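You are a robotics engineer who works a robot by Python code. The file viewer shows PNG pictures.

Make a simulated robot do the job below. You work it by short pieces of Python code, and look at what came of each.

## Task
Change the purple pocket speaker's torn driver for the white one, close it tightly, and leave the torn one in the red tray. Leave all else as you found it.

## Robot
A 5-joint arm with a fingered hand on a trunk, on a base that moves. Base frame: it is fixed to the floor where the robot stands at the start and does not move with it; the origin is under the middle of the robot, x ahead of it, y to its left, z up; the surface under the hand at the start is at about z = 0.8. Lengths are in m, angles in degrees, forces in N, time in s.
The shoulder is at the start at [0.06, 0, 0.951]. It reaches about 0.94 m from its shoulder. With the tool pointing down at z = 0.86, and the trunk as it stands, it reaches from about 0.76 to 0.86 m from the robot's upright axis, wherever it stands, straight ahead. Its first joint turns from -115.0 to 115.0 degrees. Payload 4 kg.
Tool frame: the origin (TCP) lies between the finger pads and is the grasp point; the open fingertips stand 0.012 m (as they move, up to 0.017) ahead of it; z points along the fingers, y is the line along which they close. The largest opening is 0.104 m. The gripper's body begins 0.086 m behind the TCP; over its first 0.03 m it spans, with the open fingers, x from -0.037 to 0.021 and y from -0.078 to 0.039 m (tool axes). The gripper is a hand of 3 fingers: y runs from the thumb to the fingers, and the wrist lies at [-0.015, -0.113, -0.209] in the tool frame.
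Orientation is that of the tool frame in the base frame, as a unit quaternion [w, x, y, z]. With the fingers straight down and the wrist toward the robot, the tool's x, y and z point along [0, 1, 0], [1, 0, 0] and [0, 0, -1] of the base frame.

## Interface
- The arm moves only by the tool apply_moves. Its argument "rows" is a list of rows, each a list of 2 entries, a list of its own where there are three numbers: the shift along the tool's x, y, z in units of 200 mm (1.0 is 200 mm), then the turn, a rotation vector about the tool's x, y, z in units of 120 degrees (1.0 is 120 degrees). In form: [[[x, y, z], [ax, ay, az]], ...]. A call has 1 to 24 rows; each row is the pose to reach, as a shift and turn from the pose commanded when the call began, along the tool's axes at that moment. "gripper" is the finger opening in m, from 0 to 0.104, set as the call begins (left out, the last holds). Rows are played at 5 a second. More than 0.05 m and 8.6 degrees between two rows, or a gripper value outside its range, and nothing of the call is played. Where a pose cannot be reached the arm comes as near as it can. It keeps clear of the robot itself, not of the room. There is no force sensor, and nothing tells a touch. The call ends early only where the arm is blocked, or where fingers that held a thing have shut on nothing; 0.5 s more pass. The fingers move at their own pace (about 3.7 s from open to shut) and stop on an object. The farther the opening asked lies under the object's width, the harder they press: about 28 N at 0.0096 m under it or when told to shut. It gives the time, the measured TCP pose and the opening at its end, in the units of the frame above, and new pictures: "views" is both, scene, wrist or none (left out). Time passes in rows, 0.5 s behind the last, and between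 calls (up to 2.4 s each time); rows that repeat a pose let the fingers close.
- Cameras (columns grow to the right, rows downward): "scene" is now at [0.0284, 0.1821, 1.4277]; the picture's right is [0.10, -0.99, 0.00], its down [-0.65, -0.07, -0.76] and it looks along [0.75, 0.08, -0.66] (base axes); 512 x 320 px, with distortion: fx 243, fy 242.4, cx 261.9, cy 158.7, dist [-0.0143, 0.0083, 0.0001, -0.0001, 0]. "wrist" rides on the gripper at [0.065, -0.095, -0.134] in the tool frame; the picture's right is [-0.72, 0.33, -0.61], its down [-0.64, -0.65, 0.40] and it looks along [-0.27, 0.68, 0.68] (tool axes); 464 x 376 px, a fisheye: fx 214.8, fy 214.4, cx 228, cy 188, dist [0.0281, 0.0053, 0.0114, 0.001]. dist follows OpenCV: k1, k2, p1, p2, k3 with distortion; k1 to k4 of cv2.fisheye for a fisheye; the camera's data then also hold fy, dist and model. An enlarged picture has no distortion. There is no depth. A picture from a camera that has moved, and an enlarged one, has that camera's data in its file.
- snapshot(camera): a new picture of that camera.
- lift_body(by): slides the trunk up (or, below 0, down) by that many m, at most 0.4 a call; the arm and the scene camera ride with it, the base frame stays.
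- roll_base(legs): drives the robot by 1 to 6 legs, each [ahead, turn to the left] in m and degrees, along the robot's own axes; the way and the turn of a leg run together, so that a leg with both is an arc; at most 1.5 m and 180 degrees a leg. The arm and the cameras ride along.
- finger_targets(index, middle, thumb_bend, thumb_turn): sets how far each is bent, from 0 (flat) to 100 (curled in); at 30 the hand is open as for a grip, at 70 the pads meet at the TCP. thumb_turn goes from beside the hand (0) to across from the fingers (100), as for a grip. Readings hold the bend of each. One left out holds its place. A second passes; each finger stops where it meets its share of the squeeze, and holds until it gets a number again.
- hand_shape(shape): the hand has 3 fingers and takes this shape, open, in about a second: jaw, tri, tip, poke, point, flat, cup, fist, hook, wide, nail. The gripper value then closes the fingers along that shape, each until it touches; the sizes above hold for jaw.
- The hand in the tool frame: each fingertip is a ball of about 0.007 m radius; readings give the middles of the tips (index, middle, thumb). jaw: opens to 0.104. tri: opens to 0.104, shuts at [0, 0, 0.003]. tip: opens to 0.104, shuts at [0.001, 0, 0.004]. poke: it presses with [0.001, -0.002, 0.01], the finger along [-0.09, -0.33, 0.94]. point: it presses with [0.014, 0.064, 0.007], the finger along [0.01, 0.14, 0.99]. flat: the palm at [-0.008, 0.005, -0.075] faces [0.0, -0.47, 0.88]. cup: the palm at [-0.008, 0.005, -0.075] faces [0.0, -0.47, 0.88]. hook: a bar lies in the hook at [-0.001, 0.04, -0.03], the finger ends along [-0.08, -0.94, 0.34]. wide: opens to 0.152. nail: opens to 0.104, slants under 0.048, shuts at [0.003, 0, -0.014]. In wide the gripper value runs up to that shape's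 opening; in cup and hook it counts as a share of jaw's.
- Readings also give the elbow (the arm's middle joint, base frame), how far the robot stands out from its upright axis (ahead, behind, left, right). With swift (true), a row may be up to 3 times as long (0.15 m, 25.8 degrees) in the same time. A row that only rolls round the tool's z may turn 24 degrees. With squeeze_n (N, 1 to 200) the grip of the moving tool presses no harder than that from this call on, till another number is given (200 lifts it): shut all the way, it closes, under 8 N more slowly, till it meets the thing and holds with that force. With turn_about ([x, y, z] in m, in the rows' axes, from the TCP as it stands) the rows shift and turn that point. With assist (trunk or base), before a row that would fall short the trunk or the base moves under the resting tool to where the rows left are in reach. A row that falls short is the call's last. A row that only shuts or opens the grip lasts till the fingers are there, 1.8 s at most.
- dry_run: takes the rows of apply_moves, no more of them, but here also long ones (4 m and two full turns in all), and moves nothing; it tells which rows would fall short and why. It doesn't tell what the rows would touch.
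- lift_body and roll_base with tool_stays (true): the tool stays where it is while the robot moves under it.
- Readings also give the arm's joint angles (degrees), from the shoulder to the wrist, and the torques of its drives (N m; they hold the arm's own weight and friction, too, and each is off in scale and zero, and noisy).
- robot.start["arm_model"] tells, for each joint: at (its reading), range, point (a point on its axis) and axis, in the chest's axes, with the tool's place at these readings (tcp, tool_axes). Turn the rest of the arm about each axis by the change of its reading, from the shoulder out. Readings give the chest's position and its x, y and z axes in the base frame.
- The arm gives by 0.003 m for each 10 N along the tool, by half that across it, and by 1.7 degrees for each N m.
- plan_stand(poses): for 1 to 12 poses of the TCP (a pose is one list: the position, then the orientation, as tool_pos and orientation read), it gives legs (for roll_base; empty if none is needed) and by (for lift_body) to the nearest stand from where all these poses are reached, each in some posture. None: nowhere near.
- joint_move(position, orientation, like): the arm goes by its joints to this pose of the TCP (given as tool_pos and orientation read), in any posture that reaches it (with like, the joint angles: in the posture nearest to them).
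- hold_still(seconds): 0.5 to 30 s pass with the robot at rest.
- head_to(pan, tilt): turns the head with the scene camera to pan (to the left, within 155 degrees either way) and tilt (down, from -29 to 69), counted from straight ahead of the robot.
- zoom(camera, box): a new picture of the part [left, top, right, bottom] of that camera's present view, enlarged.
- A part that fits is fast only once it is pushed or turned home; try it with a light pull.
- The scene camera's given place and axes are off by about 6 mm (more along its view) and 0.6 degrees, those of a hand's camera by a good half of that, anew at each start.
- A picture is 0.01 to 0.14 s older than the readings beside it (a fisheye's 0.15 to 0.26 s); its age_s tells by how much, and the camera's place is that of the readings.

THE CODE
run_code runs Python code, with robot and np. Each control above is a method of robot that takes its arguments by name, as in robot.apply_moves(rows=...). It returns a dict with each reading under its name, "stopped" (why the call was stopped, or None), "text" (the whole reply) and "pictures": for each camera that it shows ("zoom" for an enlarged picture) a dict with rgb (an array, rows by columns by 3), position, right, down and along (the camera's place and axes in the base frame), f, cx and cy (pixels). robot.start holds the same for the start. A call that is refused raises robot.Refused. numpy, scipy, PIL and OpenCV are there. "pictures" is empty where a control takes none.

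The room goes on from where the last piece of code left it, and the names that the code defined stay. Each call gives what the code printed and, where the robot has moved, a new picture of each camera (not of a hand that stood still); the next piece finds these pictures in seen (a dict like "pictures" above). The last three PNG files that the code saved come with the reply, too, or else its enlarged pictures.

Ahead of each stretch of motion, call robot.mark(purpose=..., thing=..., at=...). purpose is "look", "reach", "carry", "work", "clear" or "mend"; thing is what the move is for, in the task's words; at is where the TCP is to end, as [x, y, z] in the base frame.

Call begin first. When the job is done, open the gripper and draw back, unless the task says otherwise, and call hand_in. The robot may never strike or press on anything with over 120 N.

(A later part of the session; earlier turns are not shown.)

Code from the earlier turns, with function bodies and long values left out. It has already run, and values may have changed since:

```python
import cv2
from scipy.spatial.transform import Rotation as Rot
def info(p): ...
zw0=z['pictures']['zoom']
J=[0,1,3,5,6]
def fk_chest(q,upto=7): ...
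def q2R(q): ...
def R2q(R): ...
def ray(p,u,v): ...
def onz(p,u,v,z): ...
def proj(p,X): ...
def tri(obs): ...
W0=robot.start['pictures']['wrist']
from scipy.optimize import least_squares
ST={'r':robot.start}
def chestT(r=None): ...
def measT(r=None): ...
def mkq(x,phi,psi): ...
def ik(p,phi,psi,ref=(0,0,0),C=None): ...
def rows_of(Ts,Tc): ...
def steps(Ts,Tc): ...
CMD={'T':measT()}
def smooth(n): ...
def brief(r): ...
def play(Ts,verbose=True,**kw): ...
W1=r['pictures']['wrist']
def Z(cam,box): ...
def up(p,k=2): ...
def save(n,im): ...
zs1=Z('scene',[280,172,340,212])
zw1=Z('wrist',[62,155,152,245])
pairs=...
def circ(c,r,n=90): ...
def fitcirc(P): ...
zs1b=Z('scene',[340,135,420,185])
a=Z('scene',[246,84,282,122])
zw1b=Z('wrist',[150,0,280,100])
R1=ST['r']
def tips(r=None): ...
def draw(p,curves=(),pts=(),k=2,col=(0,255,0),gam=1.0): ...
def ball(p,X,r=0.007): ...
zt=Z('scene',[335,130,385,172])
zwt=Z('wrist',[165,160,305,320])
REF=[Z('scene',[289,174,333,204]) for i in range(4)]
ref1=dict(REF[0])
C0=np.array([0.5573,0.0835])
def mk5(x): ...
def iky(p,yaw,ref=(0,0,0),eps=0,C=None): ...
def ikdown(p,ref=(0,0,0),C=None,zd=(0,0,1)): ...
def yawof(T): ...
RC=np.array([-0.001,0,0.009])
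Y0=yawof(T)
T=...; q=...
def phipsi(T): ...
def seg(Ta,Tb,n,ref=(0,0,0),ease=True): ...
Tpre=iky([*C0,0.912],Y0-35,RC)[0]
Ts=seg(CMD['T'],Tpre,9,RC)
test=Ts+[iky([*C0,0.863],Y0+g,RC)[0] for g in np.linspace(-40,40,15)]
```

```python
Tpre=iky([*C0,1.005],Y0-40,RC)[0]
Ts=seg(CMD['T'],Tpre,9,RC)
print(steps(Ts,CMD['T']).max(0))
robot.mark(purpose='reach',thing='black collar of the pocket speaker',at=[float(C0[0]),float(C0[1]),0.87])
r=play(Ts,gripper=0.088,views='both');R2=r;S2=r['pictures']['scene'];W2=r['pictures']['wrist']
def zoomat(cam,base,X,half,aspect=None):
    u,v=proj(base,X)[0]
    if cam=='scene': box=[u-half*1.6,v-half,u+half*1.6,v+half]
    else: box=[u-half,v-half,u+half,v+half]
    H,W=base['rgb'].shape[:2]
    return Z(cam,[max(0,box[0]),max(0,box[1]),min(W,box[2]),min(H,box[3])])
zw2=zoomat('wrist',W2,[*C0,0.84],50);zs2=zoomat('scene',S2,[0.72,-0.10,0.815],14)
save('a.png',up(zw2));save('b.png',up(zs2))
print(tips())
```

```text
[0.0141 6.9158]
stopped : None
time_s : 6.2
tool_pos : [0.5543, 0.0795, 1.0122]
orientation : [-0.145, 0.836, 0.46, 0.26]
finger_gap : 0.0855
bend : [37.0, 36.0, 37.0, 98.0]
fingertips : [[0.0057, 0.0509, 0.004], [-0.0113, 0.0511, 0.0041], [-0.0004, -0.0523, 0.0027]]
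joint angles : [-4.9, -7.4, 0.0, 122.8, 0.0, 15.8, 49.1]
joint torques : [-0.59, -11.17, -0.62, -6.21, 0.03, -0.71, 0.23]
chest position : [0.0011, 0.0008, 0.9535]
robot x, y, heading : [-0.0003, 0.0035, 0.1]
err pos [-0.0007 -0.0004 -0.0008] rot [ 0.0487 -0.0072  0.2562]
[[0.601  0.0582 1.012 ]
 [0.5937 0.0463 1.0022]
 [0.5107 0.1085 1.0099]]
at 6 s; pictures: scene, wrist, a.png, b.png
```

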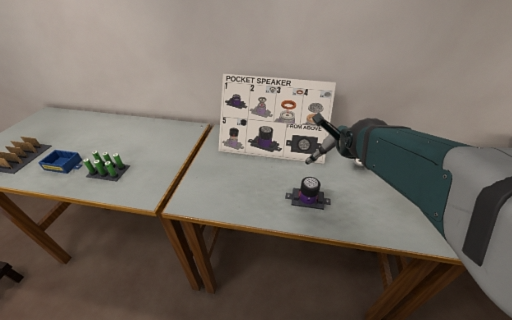

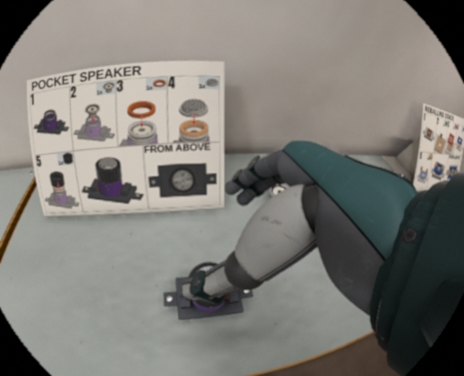

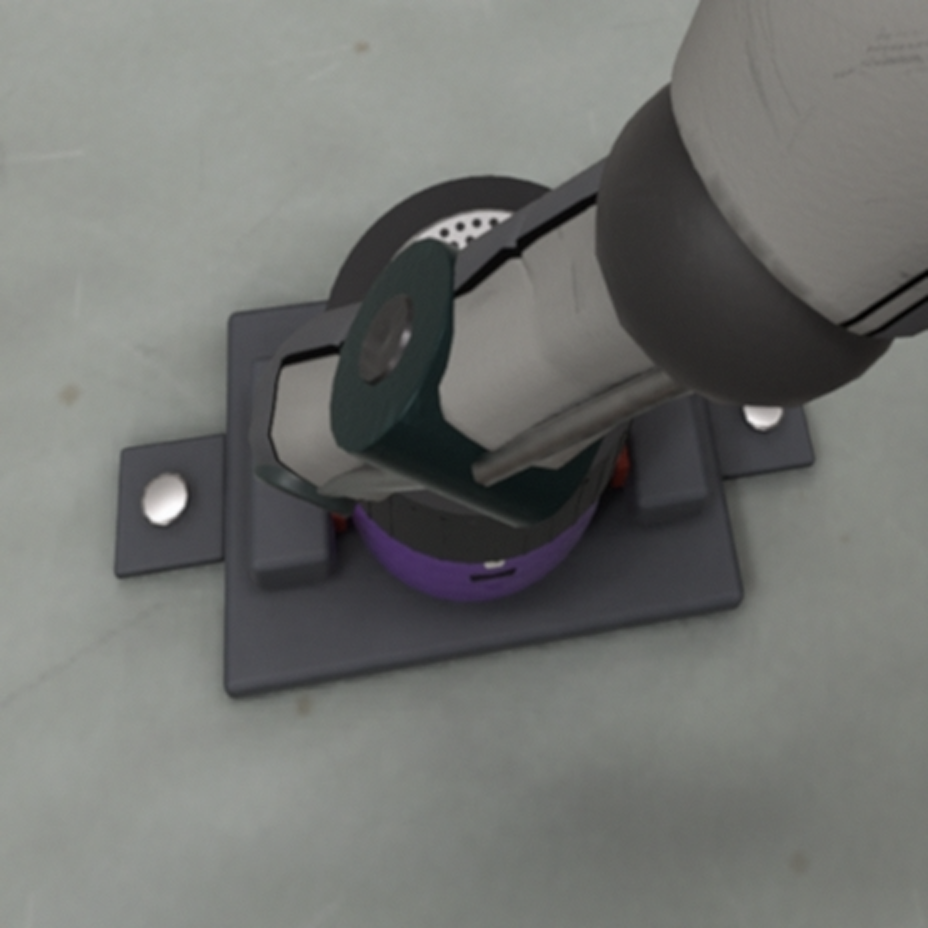

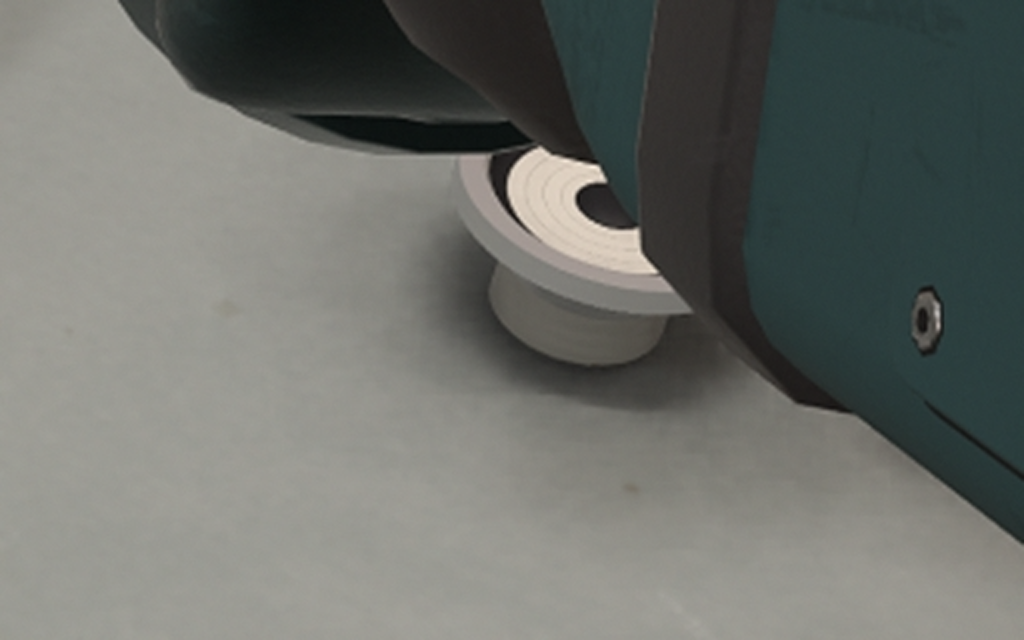

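```python
def lift(by,**kw):
    c0=chestT()[:3,3].copy()
    r=robot.lift_body(by=by,**kw);ST['r']=r
    if not kw.get('tool_stays'): CMD['T'][2,3]+=by
    brief(r);print('chest d',chestT()[:3,3]-c0,'err',measT()[:3,3]-CMD['T'][:3,3]);return r
def snap(c): return robot.snapshot(camera=c)['pictures'][c]
R3=lift(-0.095)
S3=snap('scene');W3=snap('wrist')
zw3=zoomat('wrist',W3,[*C0,0.835],72);zs3=zoomat('scene',S3,[*C0,0.85],27)
save('a.png',up(zw3));save('b.png',draw(zs3,[ball(zs3,X) for X in tips()]))
print(tips(),info(zs3))
```

```text
stopped : None
time_s : 7.9
tool_pos : [0.5539, 0.0793, 0.9166]
orientation : [-0.145, 0.836, 0.46, 0.259]
finger_gap : 0.0855
bend : [37.0, 36.0, 37.0, 98.0]
fingertips : [[0.0057, 0.0509, 0.004], [-0.0113, 0.0511, 0.0041], [-0.0004, -0.0523, 0.0027]]
joint angles : [-4.9, -7.1, 0.0, 123.1, 0.0, 15.3, 49.1]
joint torques : [0.03, -10.44, -0.7, -5.94, 0.06, -0.8, 0.28]
chest position : [0.0001, 0.0004, 0.8617]
robot x, y, heading : [-0.0003, 0.0035, 0.1]
chest d [-0.001  -0.0004 -0.0918] err [-0.0011 -0.0006 -0.0014]
[[0.6007 0.058  0.9163]
 [0.5933 0.0461 0.9066]
 [0.5103 0.1083 0.9144]] {'position': array([0.0285, 0.182 , 1.3357]), 'right': array([ 0.1009, -0.9949,  0.0001]), 'down': array([-0.6524, -0.0663, -0.755 ]), 'along': array([ 0.7511,  0.0761, -0.6558]), 'f': 1433.9, 'cx': -46.3, 'cy': 104.6, 'age_s': 0.025}
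at 8 s; pictures: scene, wrist, a.png, b.png
```

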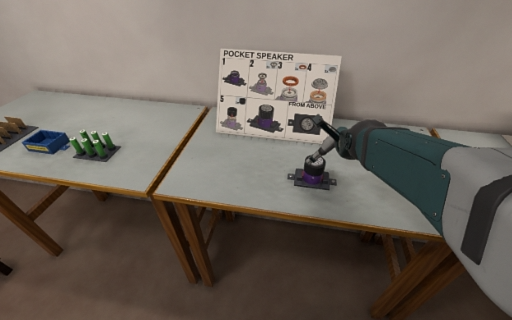

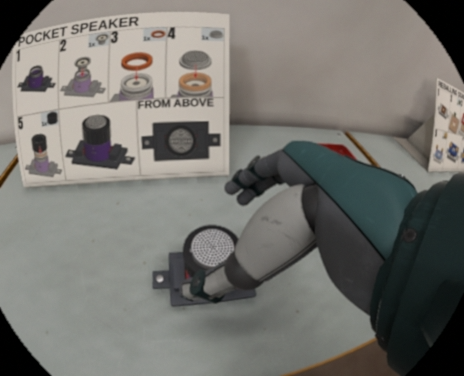

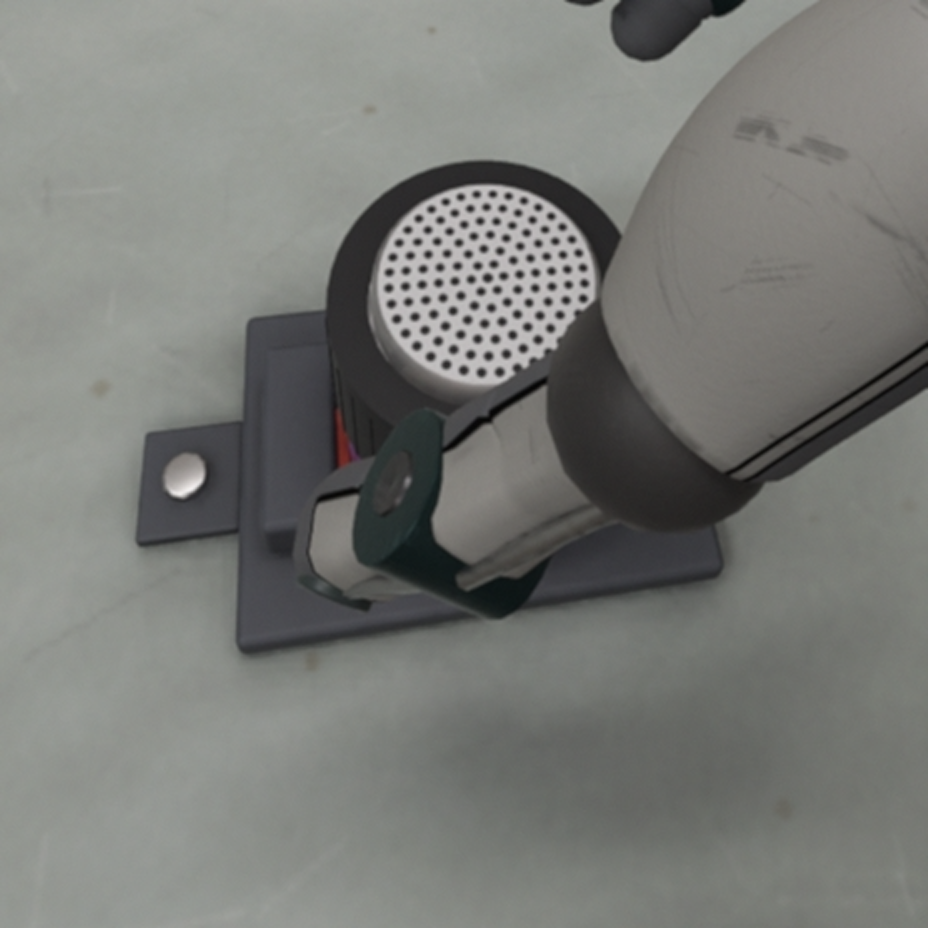

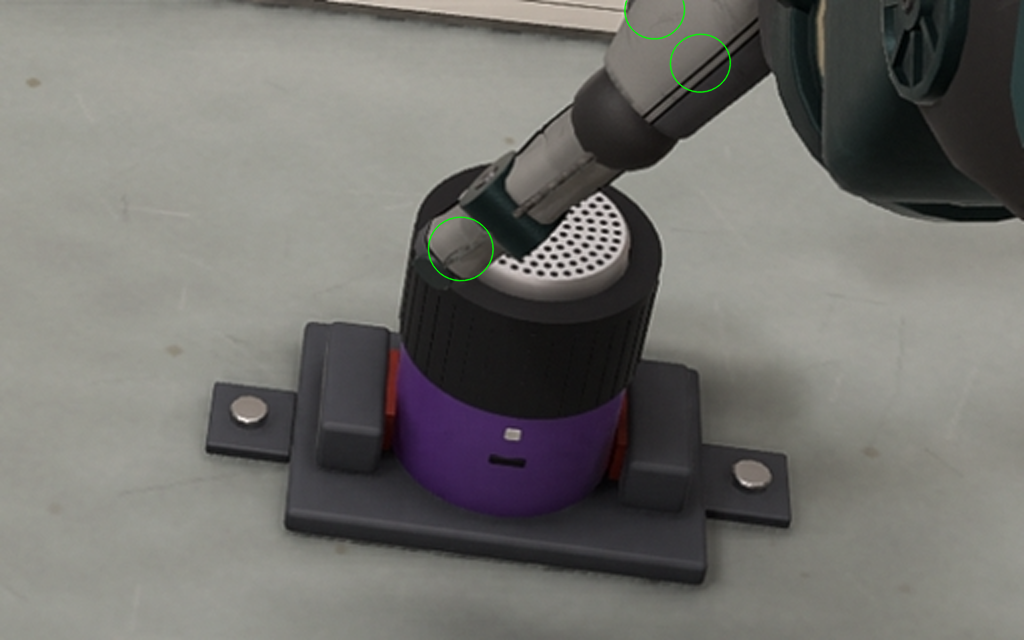

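```python
VIEWS=[('s',zs1,{k:a for k,(a,b) in pairs.items()}),('w',zw1,{k:b for k,(a,b) in pairs.items()}),
('w',zw2,dict(lbolt=(165,498),ltf=(115,574),ltb=(121,450),pbl=(231,314),pfl=(226,694),pfr=(742,601),rtf=(814,462),s1=(69,394),s2=(362,47),s3=(303,706),s5=(799,861))),
('w',zw3,dict(grille=(488,278),lbolt=(184,475),ltf=(137,543),ltb=(146,434),pbl=(249,319),pfl=(238,650),pfr=(723,571),s1=(100,387),s2=(369,109),s3=(311,662),s5=(784,807))),
('s',zs3,dict(lbolt=(249,408),rbolt=(752,473),ltf=(207,445),ltb=(215,382),pbl=(306,323),pfl=(286,513),pfr=(705,567),pbr=(698,371),rtb=(788,453),rtf=(790,519),s1=(174,350),s2=(508,141),s3=(341,549))),
('w',zw0,dict(lbolt=(177,619)))]
def adj(p,d):
    A=np.stack([p['right'],p['down'],p['along']],1);q=dict(p)
    q['position']=p['position']+A@d[:3];B=A@Rot.from_rotvec(d[3:6]).as_matrix()
    q['right'],q['down'],q['along']=B.T;return q
CAL={'s':np.zeros(6),'w':np.zeros(6)}
def bundle():
    names=sorted({k for _,_,o in VIEWS for k in o if sum(k in o2 for _,_,o2 in VIEWS)>1})
    X0=np.array([tri([(p,o[k][0]/2,o[k][1]/2) for _,p,o in VIEWS if k in o])[0] for k in names])
    n=len(VIEWS)
    def f(x):
        c={'s':x[:6],'w':x[6:12]};dv=x[12:12+6*n].reshape(n,6);X=x[12+6*n:].reshape(-1,3);res=[]
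        for i,(t,p,o) in enumerate(VIEWS):
            q=adj(p,c[t]+dv[i]);ks=[k for k in o if k in names]
            res.append(((proj(q,X[[names.index(k) for k in ks]])*2-np.array([o[k] for k in ks]))/1.5).ravel())
            res.append(dv[i]/np.r_[[0.0003]*3,[0.001 if t=='w' else 0.0002]*3])
        res.append(x[:6]/np.r_[0.004,0.004,0.007,[0.007]*3]);res.append(x[6:12]/np.r_[0.002,0.002,0.004,[0.004]*3])
        zz=np.array([X[i,2] for i,k in enumerate(names) if k[0]=='s']);res.append((zz-zz.mean())/0.0002)
        return np.concatenate(res)
    s=least_squares(f,np.r_[np.zeros(12+6*n),X0.ravel()],x_scale=0.001)
    cov=np.linalg.inv(s.jac.T@s.jac);sd=np.sqrt(np.diag(cov))
    CAL['s']=s.x[:6];CAL['w']=s.x[6:12];X=s.x[12+6*n:].reshape(-1,3)
    print('cost',s.cost*2,len(s.fun),CAL,sd[:12])
    for i,k in enumerate(names): print(k,X[i],sd[12+6*n+3*i:][:3])
    return dict(zip(names,X))
LM=bundle()
```

```text
cost 2749.3769028862753 180 {'s': array([ 0.0193, -0.0195,  0.0092, -0.0289, -0.0262, -0.0083]), 'w': array([ 0.0003, -0.0017,  0.0024,  0.001 ,  0.003 ,  0.0029])} [0.002  0.0022 0.0022 0.0027 0.0027 0.0029 0.0008 0.0008 0.0022 0.0021 0.0022 0.0025]
grille [0.5609 0.0837 0.8814] [0.0016 0.001  0.0023]
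lbolt [0.566  0.1479 0.8038] [0.0018 0.0009 0.0026]
ltb [0.5784 0.1569 0.7997] [0.0018 0.0009 0.0026]
ltf [0.555  0.158  0.8003] [0.0018 0.0009 0.0026]
pbl [0.6013 0.1333 0.8015] [0.0018 0.001  0.0026]
pbr [0.5937 0.0313 0.803 ] [0.0017 0.0012 0.0026]
pfl [0.5295 0.1373 0.8048] [0.0017 0.0009 0.0025]
pfr [0.5225 0.0358 0.8073] [0.0015 0.0011 0.0025]
rbolt [0.5576 0.021  0.8043] [0.0016 0.0012 0.0026]
rtb [0.5682 0.0108 0.8015] [0.0016 0.0012 0.0026]
rtf [0.5449 0.0123 0.8025] [0.0015 0.0012 0.0026]
s1 [0.5916 0.1678 0.7994] [0.0019 0.0009 0.0025]
s2 [0.6638 0.0945 0.8008] [0.002  0.0011 0.0025]
s3 [0.5251 0.1234 0.7998] [0.0016 0.0009 0.0025]
s5 [0.481  0.0357 0.8   ] [0.0014 0.0011 0.0025]
at 8 s; pictures: none, as the robot has not moved
```

```python
P1={k:tri([(zs1,a[0]/2,a[1]/2),(zw1,b[0]/2,b[1]/2)])[0] for k,(a,b) in pairs.items()}
for t,p,o in VIEWS:
    print(t,p['f'],p['position'],{k:np.round(proj(p,P1[k])[0]*2-o[k],0).tolist() for k in o if k in P1})
```

```text
s 1934.5 [0.0284 0.182  1.4277] {'grille': [0.0, -0.0], 'lbolt': [2.0, 1.0], 'rbolt': [-1.0, -0.0], 'ltf': [3.0, 2.0], 'ltb': [2.0, 1.0], 'pbl': [2.0, 1.0], 'pfl': [3.0, 2.0], 'pfr': [1.0, 0.0], 'pbr': [-1.0, -0.0], 'rtb': [-1.0, -0.0], 'rtf': [-0.0, -0.0], 's1': [2.0, 1.0], 's2': [0.0, 0.0], 's3': [2.0, 1.0]}
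w 769.5 [0.5167 0.0495 1.1519] {'grille': [0.0, 0.0], 'lbolt': [-2.0, -2.0], 'rbolt': [1.0, 1.0], 'ltf': [-2.0, -4.0], 'ltb': [-1.0, -2.0], 'pbl': [-1.0, -2.0], 'pfl': [-3.0, -4.0], 'pfr': [-1.0, -1.0], 'pbr': [1.0, 1.0], 'rtb': [1.0, 1.0], 'rtf': [0.0, 0.0], 's1': [-1.0, -2.0], 's2': [0.0, 0.0], 's3': [-2.0, -2.0]}
w 749.4 [0.4616 0.1097 1.1591] {'lbolt': [7.0, -9.0], 'ltf': [9.0, -8.0], 'ltb': [9.0, -9.0], 'pbl': [7.0, -7.0], 'pfl': [6.0, -11.0], 'pfr': [6.0, -9.0], 'rtf': [5.0, -7.0], 's1': [8.0, -7.0], 's2': [7.0, -6.0], 's3': [6.0, -11.0]}
w 548.3 [0.4633 0.1115 1.0634] {'grille': [15.0, -1.0], 'lbolt': [7.0, -2.0], 'ltf': [6.0, -1.0], 'ltb': [8.0, -2.0], 'pbl': [8.0, -2.0], 'pfl': [6.0, -1.0], 'pfr': [12.0, 1.0], 's1': [6.0, -2.0], 's2': [10.0, -4.0], 's3': [8.0, 1.0]}
s 1433.9 [0.0285 0.182  1.3357] {'lbolt': [-1.0, 0.0], 'rbolt': [-3.0, -1.0], 'ltf': [0.0, 0.0], 'ltb': [1.0, -0.0], 'pbl': [0.0, -1.0], 'pfl': [0.0, 2.0], 'pfr': [-1.0, -2.0], 'pbr': [-3.0, -2.0], 'rtb': [-5.0, -1.0], 'rtf': [-3.0, -1.0], 's1': [-1.0, -0.0], 's2': [-77.0, 53.0], 's3': [-1.0, -1.0]}
w 174.3 [0.4458 0.3729 1.0909] {'lbolt': [5.0, 2.0]}
at 8 s; pictures: none, as the robot has not moved
```

```python
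del VIEWS[4][2]['s2']
for r,p in [(robot.start,W0),(R1,W1),(R1,zw1),(R2,W2),(R2,zw2),(R3,W3),(R3,zw3)]:
    T=measT(r);A=np.stack([p['right'],p['down'],p['along']],1)
    print(T[:3,:3].T@(p['position']-T[:3,3]),Rot.from_matrix(T[:3,:3].T@A).as_rotvec(degrees=True))
    Tf=chestT(r)@fk_chest(np.array(r['joint angles']));print('    fk',Tf[:3,3]-T[:3,3],Tf[:3,:3].T@(p['position']-Tf[:3,3]))
LM=bundle()
```

```text
[ 0.0638 -0.0936 -0.1334] [-38.8265  47.8634 134.4002]
    fk [ 0.0012  0.0007 -0.0017] [ 0.0642 -0.095  -0.1351]
[ 0.067  -0.0955 -0.1332] [-38.9192  47.9466 134.3245]
    fk [ 0.0012  0.0021 -0.0026] [ 0.0647 -0.0972 -0.1355]
[ 0.067  -0.0955 -0.1332] [-38.9192  47.9466 134.3245]
    fk [ 0.0012  0.0021 -0.0026] [ 0.0647 -0.0972 -0.1355]
[ 0.0636 -0.095  -0.1342] [-38.9009  47.9067 134.4783]
    fk [ 0.0009  0.0002 -0.0015] [ 0.064  -0.0956 -0.1358]
[ 0.0636 -0.095  -0.1342] [-38.9009  47.9067 134.4783]
    fk [ 0.0009  0.0002 -0.0015] [ 0.064  -0.0956 -0.1358]
[ 0.0656 -0.0944 -0.1326] [-38.7755  47.9705 134.1926]
    fk [ 0.0006  0.     -0.0016] [ 0.0664 -0.095  -0.1339]
[ 0.0656 -0.0944 -0.1326] [-38.7755  47.9705 134.1926]
    fk [ 0.0006  0.     -0.0016] [ 0.0664 -0.095  -0.1339]
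cost 43.75742391632889 178 {'s': array([ 0.0021,  0.0027, -0.0002, -0.    , -0.004 , -0.0083]), 'w': array([ 0.002 , -0.0003,  0.002 ,  0.0028, -0.0004,  0.0021])} [0.0021 0.0023 0.0022 0.0028 0.0027 0.003  0.0008 0.0008 0.0022 0.0021 0.0022 0.0025]
grille [0.5609 0.0829 0.8779] [0.0016 0.001  0.0023]
lbolt [0.5651 0.1473 0.8036] [0.0018 0.0009 0.0025]
ltb [0.5772 0.1562 0.8002] [0.0018 0.0009 0.0026]
ltf [0.554  0.1576 0.7998] [0.0018 0.0009 0.0026]
pbl [0.5999 0.1323 0.8031] [0.0018 0.001  0.0026]
pbr [0.5927 0.0293 0.8035] [0.0017 0.0012 0.0026]
pfl [0.5287 0.137  0.8029] [0.0017 0.0009 0.0025]
pfr [0.5221 0.0343 0.8039] [0.0015 0.0011 0.0026]
rbolt [0.5569 0.019  0.8027] [0.0016 0.0012 0.0026]
rtb [0.5676 0.0085 0.8003] [0.0016 0.0012 0.0026]
rtf [0.5446 0.0103 0.7998] [0.0015 0.0012 0.0026]
s1 [0.5918 0.1677 0.7969] [0.0019 0.0009 0.0025]
s2 [0.6642 0.096  0.7968] [0.002  0.0011 0.0026]
s3 [0.5245 0.123  0.7969] [0.0016 0.0009 0.0025]
s5 [0.4804 0.0344 0.7969] [0.0014 0.0011 0.0026]
at 8 s; pictures: none, as the robot has not moved
```

```python
MP=np.array([0.065,-0.0947,-0.1335]);MR=Rot.from_rotvec([-38.855,47.92,134.35],degrees=True).as_matrix()
def tied(p,r=None,T=None):
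    T=measT(r) if T is None else T
    q=dict(p);q['position']=T[:3,3]+T[:3,:3]@MP;q['right'],q['down'],q['along']=(T[:3,:3]@MR).T;return q
RAW=list(VIEWS)
for i,r in [(1,R1),(2,R2),(3,R3),(5,robot.start)]:
    VIEWS[i]=('w',tied(RAW[i][1],r),RAW[i][2])
LM=bundle()
```

```text
cost 36.60856200948612 178 {'s': array([ 0.0034,  0.0025, -0.0028,  0.0002, -0.0053, -0.0115]), 'w': array([ 0.0024, -0.0018,  0.0013,  0.0026, -0.0006, -0.0024])} [0.0021 0.0023 0.0023 0.0028 0.0027 0.003  0.0008 0.0008 0.0022 0.0021 0.0022 0.0025]
grille [0.5618 0.0818 0.8781] [0.0016 0.001  0.0023]
lbolt [0.5655 0.1465 0.8036] [0.0018 0.0009 0.0026]
ltb [0.5777 0.1554 0.8003] [0.0018 0.0009 0.0026]
ltf [0.5544 0.1567 0.7998] [0.0018 0.0009 0.0026]
pbl [0.6005 0.1315 0.8032] [0.0018 0.001  0.0026]
pbr [0.5937 0.0281 0.8037] [0.0017 0.0012 0.0026]
pfl [0.529  0.136  0.8029] [0.0017 0.0009 0.0026]
pfr [0.5228 0.0329 0.804 ] [0.0015 0.0011 0.0026]
rbolt [0.5579 0.0177 0.8028] [0.0016 0.0012 0.0026]
rtb [0.5686 0.0072 0.8005] [0.0016 0.0013 0.0026]
rtf [0.5455 0.0089 0.8   ] [0.0015 0.0012 0.0026]
s1 [0.5923 0.167  0.797 ] [0.0019 0.0009 0.0026]
s2 [0.6652 0.0953 0.7969] [0.002  0.0011 0.0026]
s3 [0.5249 0.122  0.7969] [0.0016 0.0009 0.0026]
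s5 [0.4808 0.0326 0.7969] [0.0014 0.0011 0.0026]
at 8 s; pictures: none, as the robot has not moved
```

```python
CZ={'z':0.953-0.092}
def chestT(r=None):
    T=np.eye(4);T[:3,3]=[0,0,CZ['z']+0.002];return T
def cal(p,t,r=None):
    return adj(tied(p,r) if t=='w' else p,CAL[t])
R4=lift(-0.052)
S4=snap('scene');CZ['z']=0.953+S4['position'][2]-1.4277;print(CZ)
C0=np.array([0.560,0.0825]);RC=np.array([-0.0013,0,0.006]);ZC=0.8595
T=iky([*C0,ZC],Y0-40,RC)[0];print(steps([T],CMD['T']))
r=play([T,T,T,T,T,T],gripper=0.046,squeeze_n=28,views='both');R5=r
S5=r['pictures']['scene'];W5=r['pictures']['wrist']
zw5=zoomat('wrist',W5,[*C0,0.85],80);zs5=zoomat('scene',S5,[*C0,0.85],22)
save('a.png',draw(zw5,gam=0.6));q=cal(zs5,'s');save('b.png',draw(q,[ball(q,X) for X in tips()],gam=0.6))
print(tips())
```

```text
stopped : None
time_s : 9.1
tool_pos : [0.5529, 0.0777, 0.8651]
orientation : [-0.145, 0.836, 0.461, 0.26]
finger_gap : 0.0855
bend : [37.0, 36.0, 37.0, 98.0]
fingertips : [[0.0057, 0.0509, 0.004], [-0.0113, 0.0511, 0.0041], [-0.0004, -0.0523, 0.0027]]
joint angles : [-4.9, -7.4, 0.0, 122.7, 0.0, 15.9, 49.0]
joint torques : [0.14, -10.63, -0.73, -6.01, 0.09, -0.82, 0.26]
chest position : [0.0001, -0.0007, 0.8053]
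robot x, y, heading : [-0.0003, 0.0035, 0.1]
chest d [0. 0. 0.] err [-0.0021 -0.0022 -0.0009]
{'z': np.float64(0.8059999999999998)}
[[0.0039 0.1675]]
stopped : None
time_s : 10.8
tool_pos : [0.5589, 0.0796, 0.8635]
orientation : [-0.145, 0.836, 0.46, 0.259]
finger_gap : 0.0487
bend : [49.0, 50.0, 54.0, 100.0]
fingertips : [[0.007, 0.0338, 0.0036], [-0.0104, 0.0328, 0.0039], [0.0004, -0.0339, 0.0039]]
joint angles : [-4.8, -6.6, 0.0, 122.2, 0.0, 15.5, 49.0]
joint torques : [0.25, -10.88, -0.62, -6.5, 0.06, -0.63, 0.23]
chest position : [0.0001, -0.0007, 0.8053]
robot x, y, heading : [-0.0003, 0.0035, 0.1]
err pos [ 0.0002 -0.0009 -0.0017] rot [ 0.1013 -0.2705  0.273 ]
[[0.5916 0.0681 0.8644]
 [0.5832 0.0567 0.8543]
 [0.5316 0.0999 0.8607]]
at 11 s; pictures: scene, wrist, a.png, b.png
```

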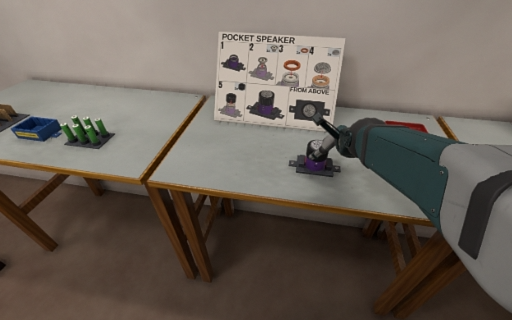

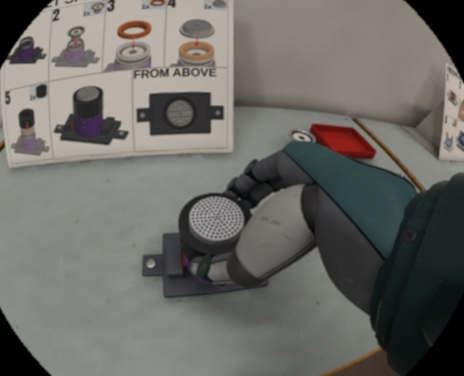

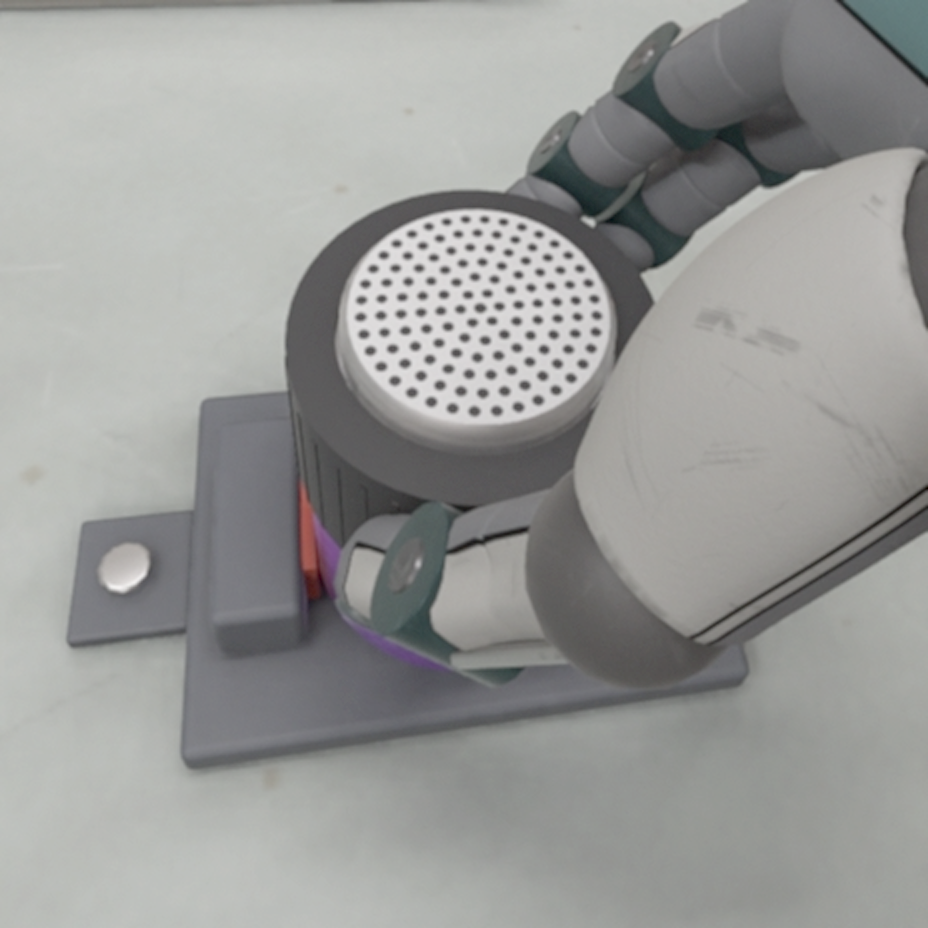

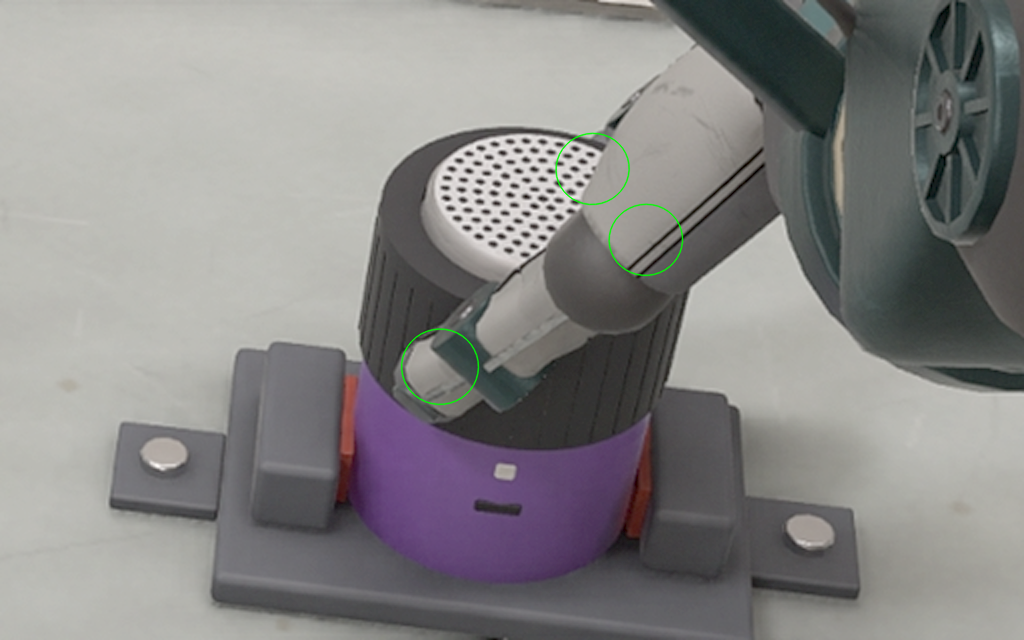

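```python
u,v=proj(S5,[*C0,0.86])[0];BOX=[int(u-26),int(v-16),int(u+26),int(v+17)];print(BOX)
def zavg(cam,box,n=3):
    L=[Z(cam,box) for i in range(n)];p=dict(L[0]);p['rgb']=np.mean([a['rgb'] for a in L],0).round().astype(np.uint8);return p
REFS=zavg('scene',BOX)
zwd5=zoomat('wrist',W5,[0.72,-0.10,0.815],20)
VIEWS.append(('w',tied(zw5,R5),dict(grille=(480,308),lbolt=(125,567),ltf=(68,642),ltb=(82,523),pbl=(203,401),pfl=(184,763),pfr=(747,679),s1=(31,473),s2=(341,188),s3=(270,778))))
VIEWS.append(('s',zs5,dict(grille=(527,199),lbolt=(164,453),rbolt=(810,531),ltf=(111,497),ltb=(121,424),pbl=(237,350),pfl=(214,577),pbr=(737,407),rtb=(853,508),rtf=(858,586),s1=(68,384),s4=(958,507))))
print(fitcirc(tips()))
robot.mark(purpose='work',thing='unscrew the black collar of the pocket speaker',at=[float(C0[0]),float(C0[1]),0.865])
def gpath(g0,g1,n,z=None,c=None):
    # equal steps in hand rotation
    gg=np.linspace(g0,g1,41);w=np.sqrt(1+(0.72/np.cos(np.radians(gg))**2.4)**2);s=np.r_[0,np.cumsum((w[1:]+w[:-1])/2)];s/=s[-1]
    z=ZC if z is None else z;c=C0 if c is None else c
    zz=np.linspace(z[0],z[1],n+1)[1:] if np.ndim(z) else [z]*n
    return [iky([*c,zi],Y0+g,RC)[0] for g,zi in zip(np.interp(np.arange(1,n+1)/n,s,gg),zz)]
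Ts=gpath(-40,0,10);print(steps(Ts,CMD['T']).max(0))
r=play(Ts,gripper=0.035,views='both');R6=r
W6=r['pictures']['wrist'];zw6=zoomat('wrist',W6,[*C0,0.85],80);zs6=zavg('scene',BOX)
save('a.png',draw(zw6,gam=0.6));save('b.png',np.vstack([draw(REFS,gam=0.5),draw(zs6,gam=0.5)]));save('c.png',up(zwd5))
print(tips(),fitcirc(tips()))
```

```text
[291, 134, 343, 167]
(array([0.5607, 0.0822]), np.float64(0.03401971033935175), np.float64(3.1748580284043052e-15))
[0.0005 5.4096]
stopped : None
time_s : 13.3
tool_pos : [0.5608, 0.0825, 0.8648]
orientation : [0.001, 0.658, 0.753, 0.001]
finger_gap : 0.0443
bend : [50.0, 50.0, 58.0, 100.0]
fingertips : [[0.0064, 0.0335, 0.0037], [-0.0112, 0.0326, 0.0045], [-0.0031, -0.0332, 0.0032]]
joint angles : [-7.8, 0.9, 0.0, 106.6, 0.0, 35.3, -0.1]
joint torques : [-6.37, -14.39, -0.74, -6.31, 0.05, -0.22, 0.47]
chest position : [0.0003, -0.0012, 0.8053]
robot x, y, heading : [-0.0003, 0.0035, 0.1]
err pos [ 0.001  -0.0013 -0.0007] rot [-0.1616  0.0167  0.1801]
[[0.5932 0.0933 0.8612]
 [0.5946 0.0758 0.8604]
 [0.5283 0.075  0.8615]] (array([0.5614, 0.0818]), np.float64(0.03377346798275183), np.float64(2.1460560391318333e-15))
at 13 s; pictures: scene, wrist, a.png, b.png, c.png
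```

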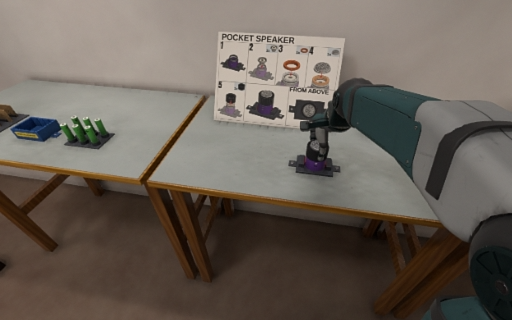

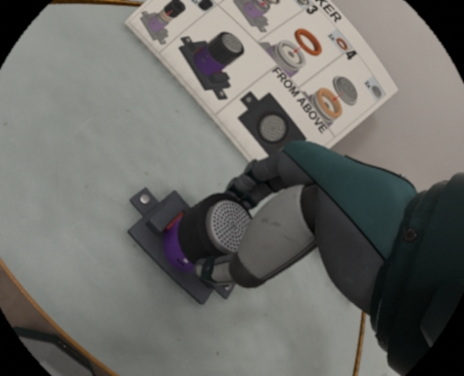

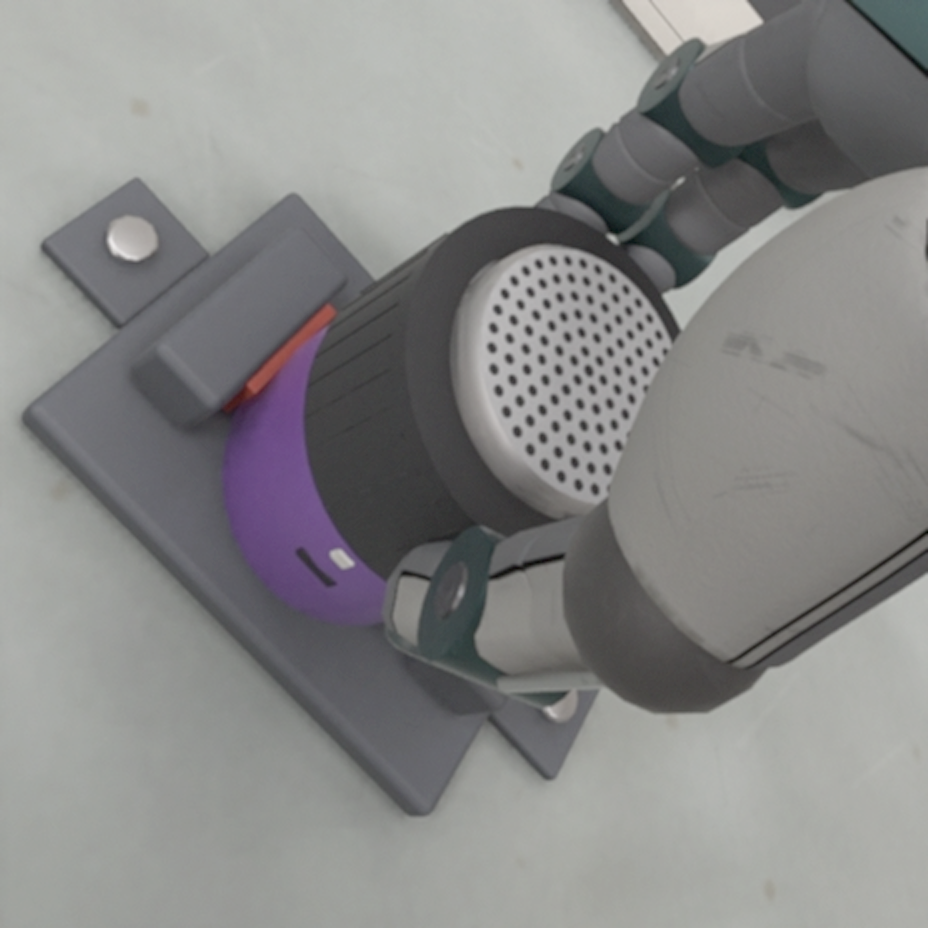

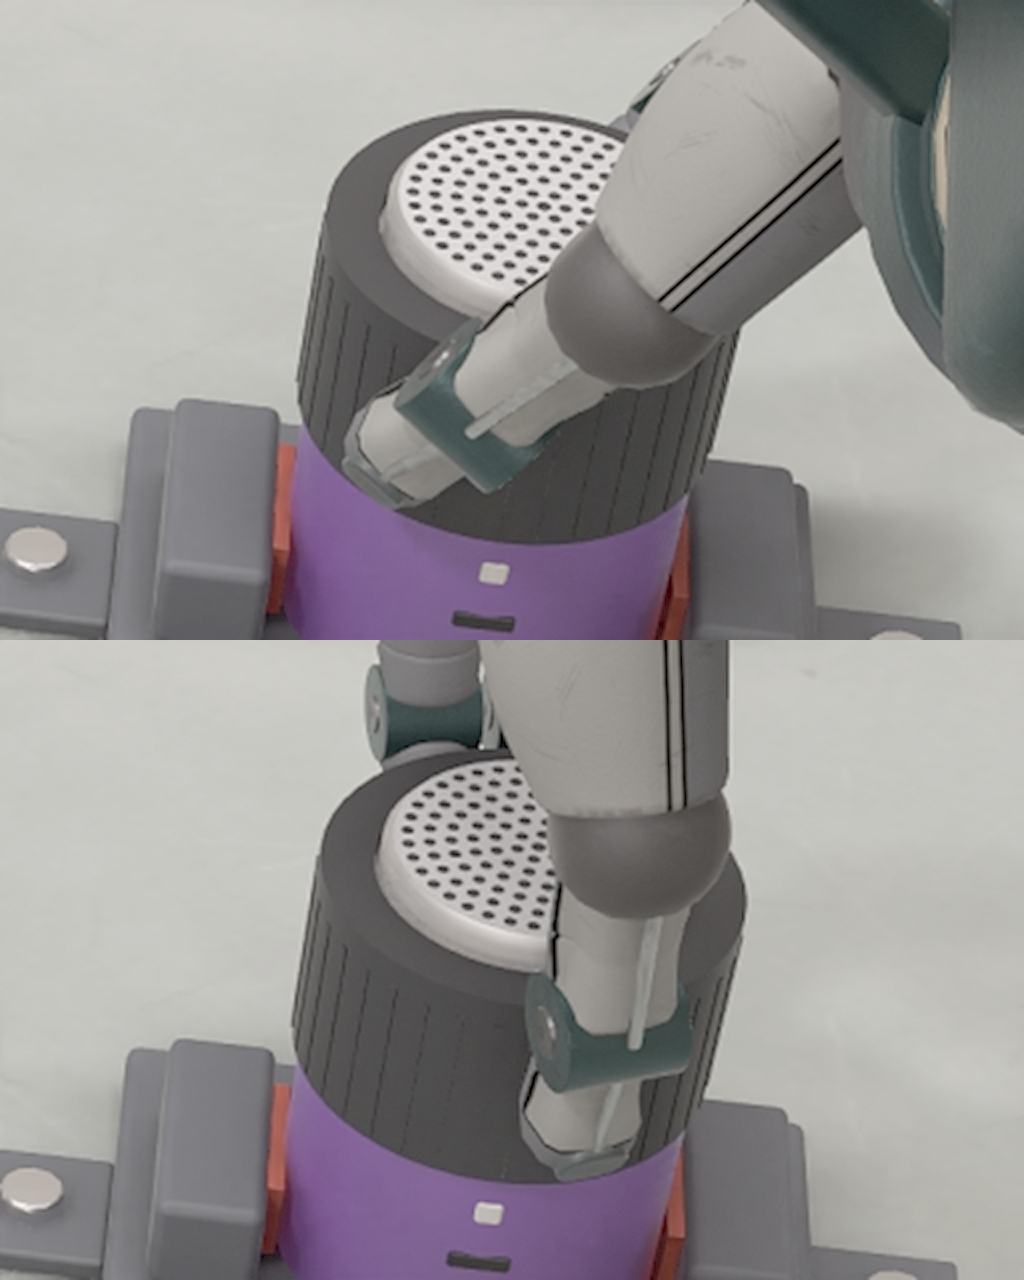

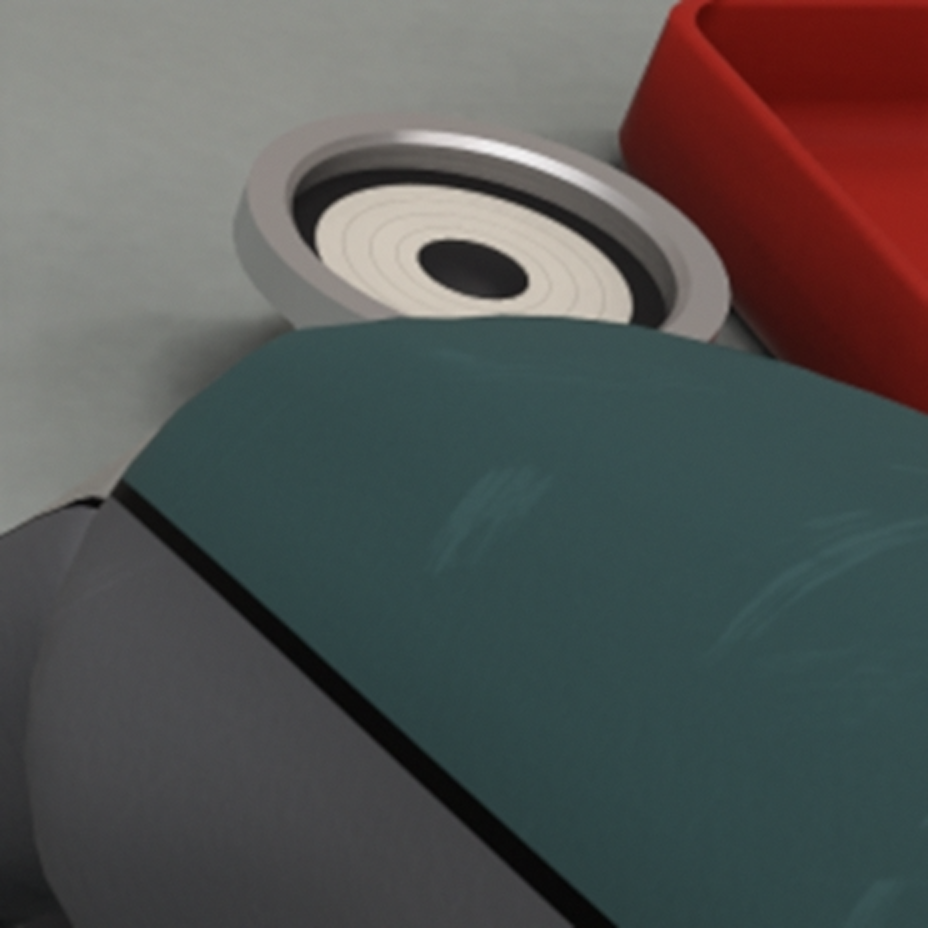

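```python
VIEWS.append(('w',tied(zw6,R6),dict(grille=(585,370),lbolt=(133,239),ltf=(42,245),ltb=(137,178),pbl=(296,194),pfl=(24,413),pfr=(428,813),rtf=(553,778),s1=(139,106),s2=(518,164),s3=(62,490),s4=(770,889))))
from scipy import ndimage as ndi
def led(p):
    g=p['rgb'][:,:,1].astype(float);w=g[275:300,228:268];m=np.clip(w-np.median(w)-25,0,None)
    lab,n=ndi.label(m>0);best=max(range(1,n+1),key=lambda i:m[lab==i].sum() if not (lab[0]==i).any() else 0)
    cy,cx=ndi.center_of_mass(m*(lab==best));return cx+228,cy+275
def edge(p,cols=range(-20,12,2)):
    cx,cy=led(p);b=p['rgb'][:,:,2].astype(float);out=[]
    for c in cols:
        ys=np.arange(cy-60,cy-6,0.1);v=ndi.map_coordinates(b,[ys,np.full_like(ys,cx+c)],order=1)
        lo=np.percentile(v,15);idx=np.where(v<lo+18)[0];out.append(cy-ys[idx[-1]])
    return np.array(out)
print(led(REFS),led(zs6));e0=edge(REFS);print(edge(zs6)-e0)
q=cal(REFS,'s');PXMM=(proj(q,[0.531,0.0825,0.843])[0,1]-proj(q,[0.531,0.0825,0.844])[0,1]);print('px/mm',PXMM,'rise',np.median(edge(zs6)-e0)/PXMM)
LM=bundle()
```

```text
(np.float64(246.44973396807617), np.float64(286.11593391206947)) (np.float64(243.59420289855072), np.float64(285.96242619431024))
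[ 0.4  0.1  0.2 -0.1  0.4  0.3  0.3  0.2  0.3  0.2  0.2  0.3  0.2  0.5  0.4  0.2]
px/mm 2.6585831994214004 rise 0.09403504846279787
cost 5166.0290026125795 265 {'s': array([-0.0007,  0.0075, -0.0125,  0.0174, -0.0017,  0.0225]), 'w': array([ 0.0052,  0.0031, -0.0009,  0.0171, -0.0178,  0.0171])} [0.0018 0.0019 0.002  0.0024 0.0023 0.0021 0.0005 0.0006 0.0016 0.0016 0.0017 0.002 ]
grille [0.5587 0.0842 0.8821] [0.0011 0.0005 0.0013]
lbolt [0.5625 0.1495 0.8122] [0.0012 0.0005 0.0015]
ltb [0.5741 0.158  0.8102] [0.0013 0.0005 0.0014]
ltf [0.5514 0.1595 0.8092] [0.0012 0.0005 0.0014]
pbl [0.5961 0.1342 0.8132] [0.0013 0.0005 0.0014]
pbr [0.5896 0.0304 0.8089] [0.0012 0.0006 0.0015]
pfl [0.5266 0.1393 0.811 ] [0.0012 0.0005 0.0015]
pfr [0.5216 0.0373 0.8051] [0.0011 0.0006 0.0015]
rbolt [0.5543 0.0203 0.8062] [0.0011 0.0006 0.0015]
rtb [0.5649 0.0096 0.8036] [0.0011 0.0006 0.0015]
rtf [0.5444 0.0122 0.7998] [0.0011 0.0006 0.0015]
s1 [0.5869 0.1687 0.8107] [0.0013 0.0005 0.0014]
s2 [0.6567 0.0989 0.8109] [0.0013 0.0006 0.0014]
s3 [0.5215 0.1253 0.81  ] [0.0012 0.0005 0.0014]
s4 [ 0.5505 -0.0184  0.8143] [0.0011 0.0007 0.0014]
s5 [0.4791 0.0406 0.8114] [0.0011 0.0006 0.0014]
at 13 s; pictures: none, as the robot has not moved
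```

```python
VIEWS[-1][2]['s5']=VIEWS[-1][2].pop('s4')
LM=bundle()
CC=LM['grille'][:2];ZT=LM['grille'][2]-0.0055
def unwrap(p,c,r,z0,z1,a0=90,a1=270,shift=(0,0),ppd=5,nz=120):
    a=np.radians(np.arange(a0,a1,1/ppd));z=np.linspace(z1,z0,nz);A,Zz=np.meshgrid(a,z)
    P=np.stack([c[0]+r*np.cos(A),c[1]+r*np.sin(A),Zz],-1).reshape(-1,3)
    uv=(proj(p,P)+shift-0.5).reshape(nz,-1,2).astype(np.float32)
    return cv2.remap(np.ascontiguousarray(p['rgb']),uv[...,0],uv[...,1],cv2.INTER_CUBIC)
def boost(im,lo=5,hi=60): return (np.clip((im.astype(float)-lo)/(hi-lo),0,1)*255).astype(np.uint8)
sh=np.array(led(zs6))-led(REFS)
L=[unwrap(cal(ref1,'s'),CC,0.0293,ZT-0.034,ZT+0.003),unwrap(cal(REFS,'s'),CC,0.0293,ZT-0.034,ZT+0.003),unwrap(cal(zs6,'s'),CC,0.0293,ZT-0.034,ZT+0.003,shift=sh),unwrap(cal(zw5,'w',R5),CC,0.0293,ZT-0.034,ZT+0.003),unwrap(cal(zw6,'w',R6),CC,0.0293,ZT-0.034,ZT+0.003)]
save('a.png',boost(np.vstack(L)))
```

```text
cost 60265.277527390506 262 {'s': array([-0.0051, -0.013 ,  0.0229,  0.0044,  0.0069,  0.0564]), 'w': array([-0.0026, -0.0125,  0.0002, -0.0213, -0.0076,  0.0277])} [0.0017 0.0019 0.002  0.0025 0.0024 0.0023 0.0005 0.0005 0.0016 0.0017 0.0017 0.0021]
grille [0.5618 0.0919 0.8875] [0.0011 0.0005 0.0013]
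lbolt [0.5644 0.1549 0.8235] [0.0012 0.0005 0.0014]
ltb [0.5757 0.1629 0.8218] [0.0012 0.0005 0.0014]
ltf [0.5539 0.1649 0.8213] [0.0012 0.0005 0.0014]
pbl [0.5969 0.1395 0.8231] [0.0012 0.0005 0.0014]
pbr [0.5883 0.0407 0.817 ] [0.0012 0.0006 0.0014]
pfl [0.5299 0.1463 0.8224] [0.0012 0.0005 0.0014]
pfr [0.5231 0.0469 0.813 ] [0.0011 0.0005 0.0014]
rbolt [0.5539 0.0321 0.8154] [0.0011 0.0006 0.0014]
rtb [0.5639 0.0217 0.8123] [0.0011 0.0006 0.0014]
rtf [0.5433 0.0236 0.809 ] [0.0011 0.0006 0.0014]
s1 [0.5848 0.1715 0.8286] [0.0012 0.0005 0.0014]
s2 [0.6476 0.1041 0.8298] [0.0012 0.0006 0.0014]
s3 [0.5229 0.1324 0.8276] [0.0011 0.0005 0.0014]
s5 [0.498  0.0374 0.8408] [0.001  0.0006 0.0014]
at 13 s; pictures: a.png
```

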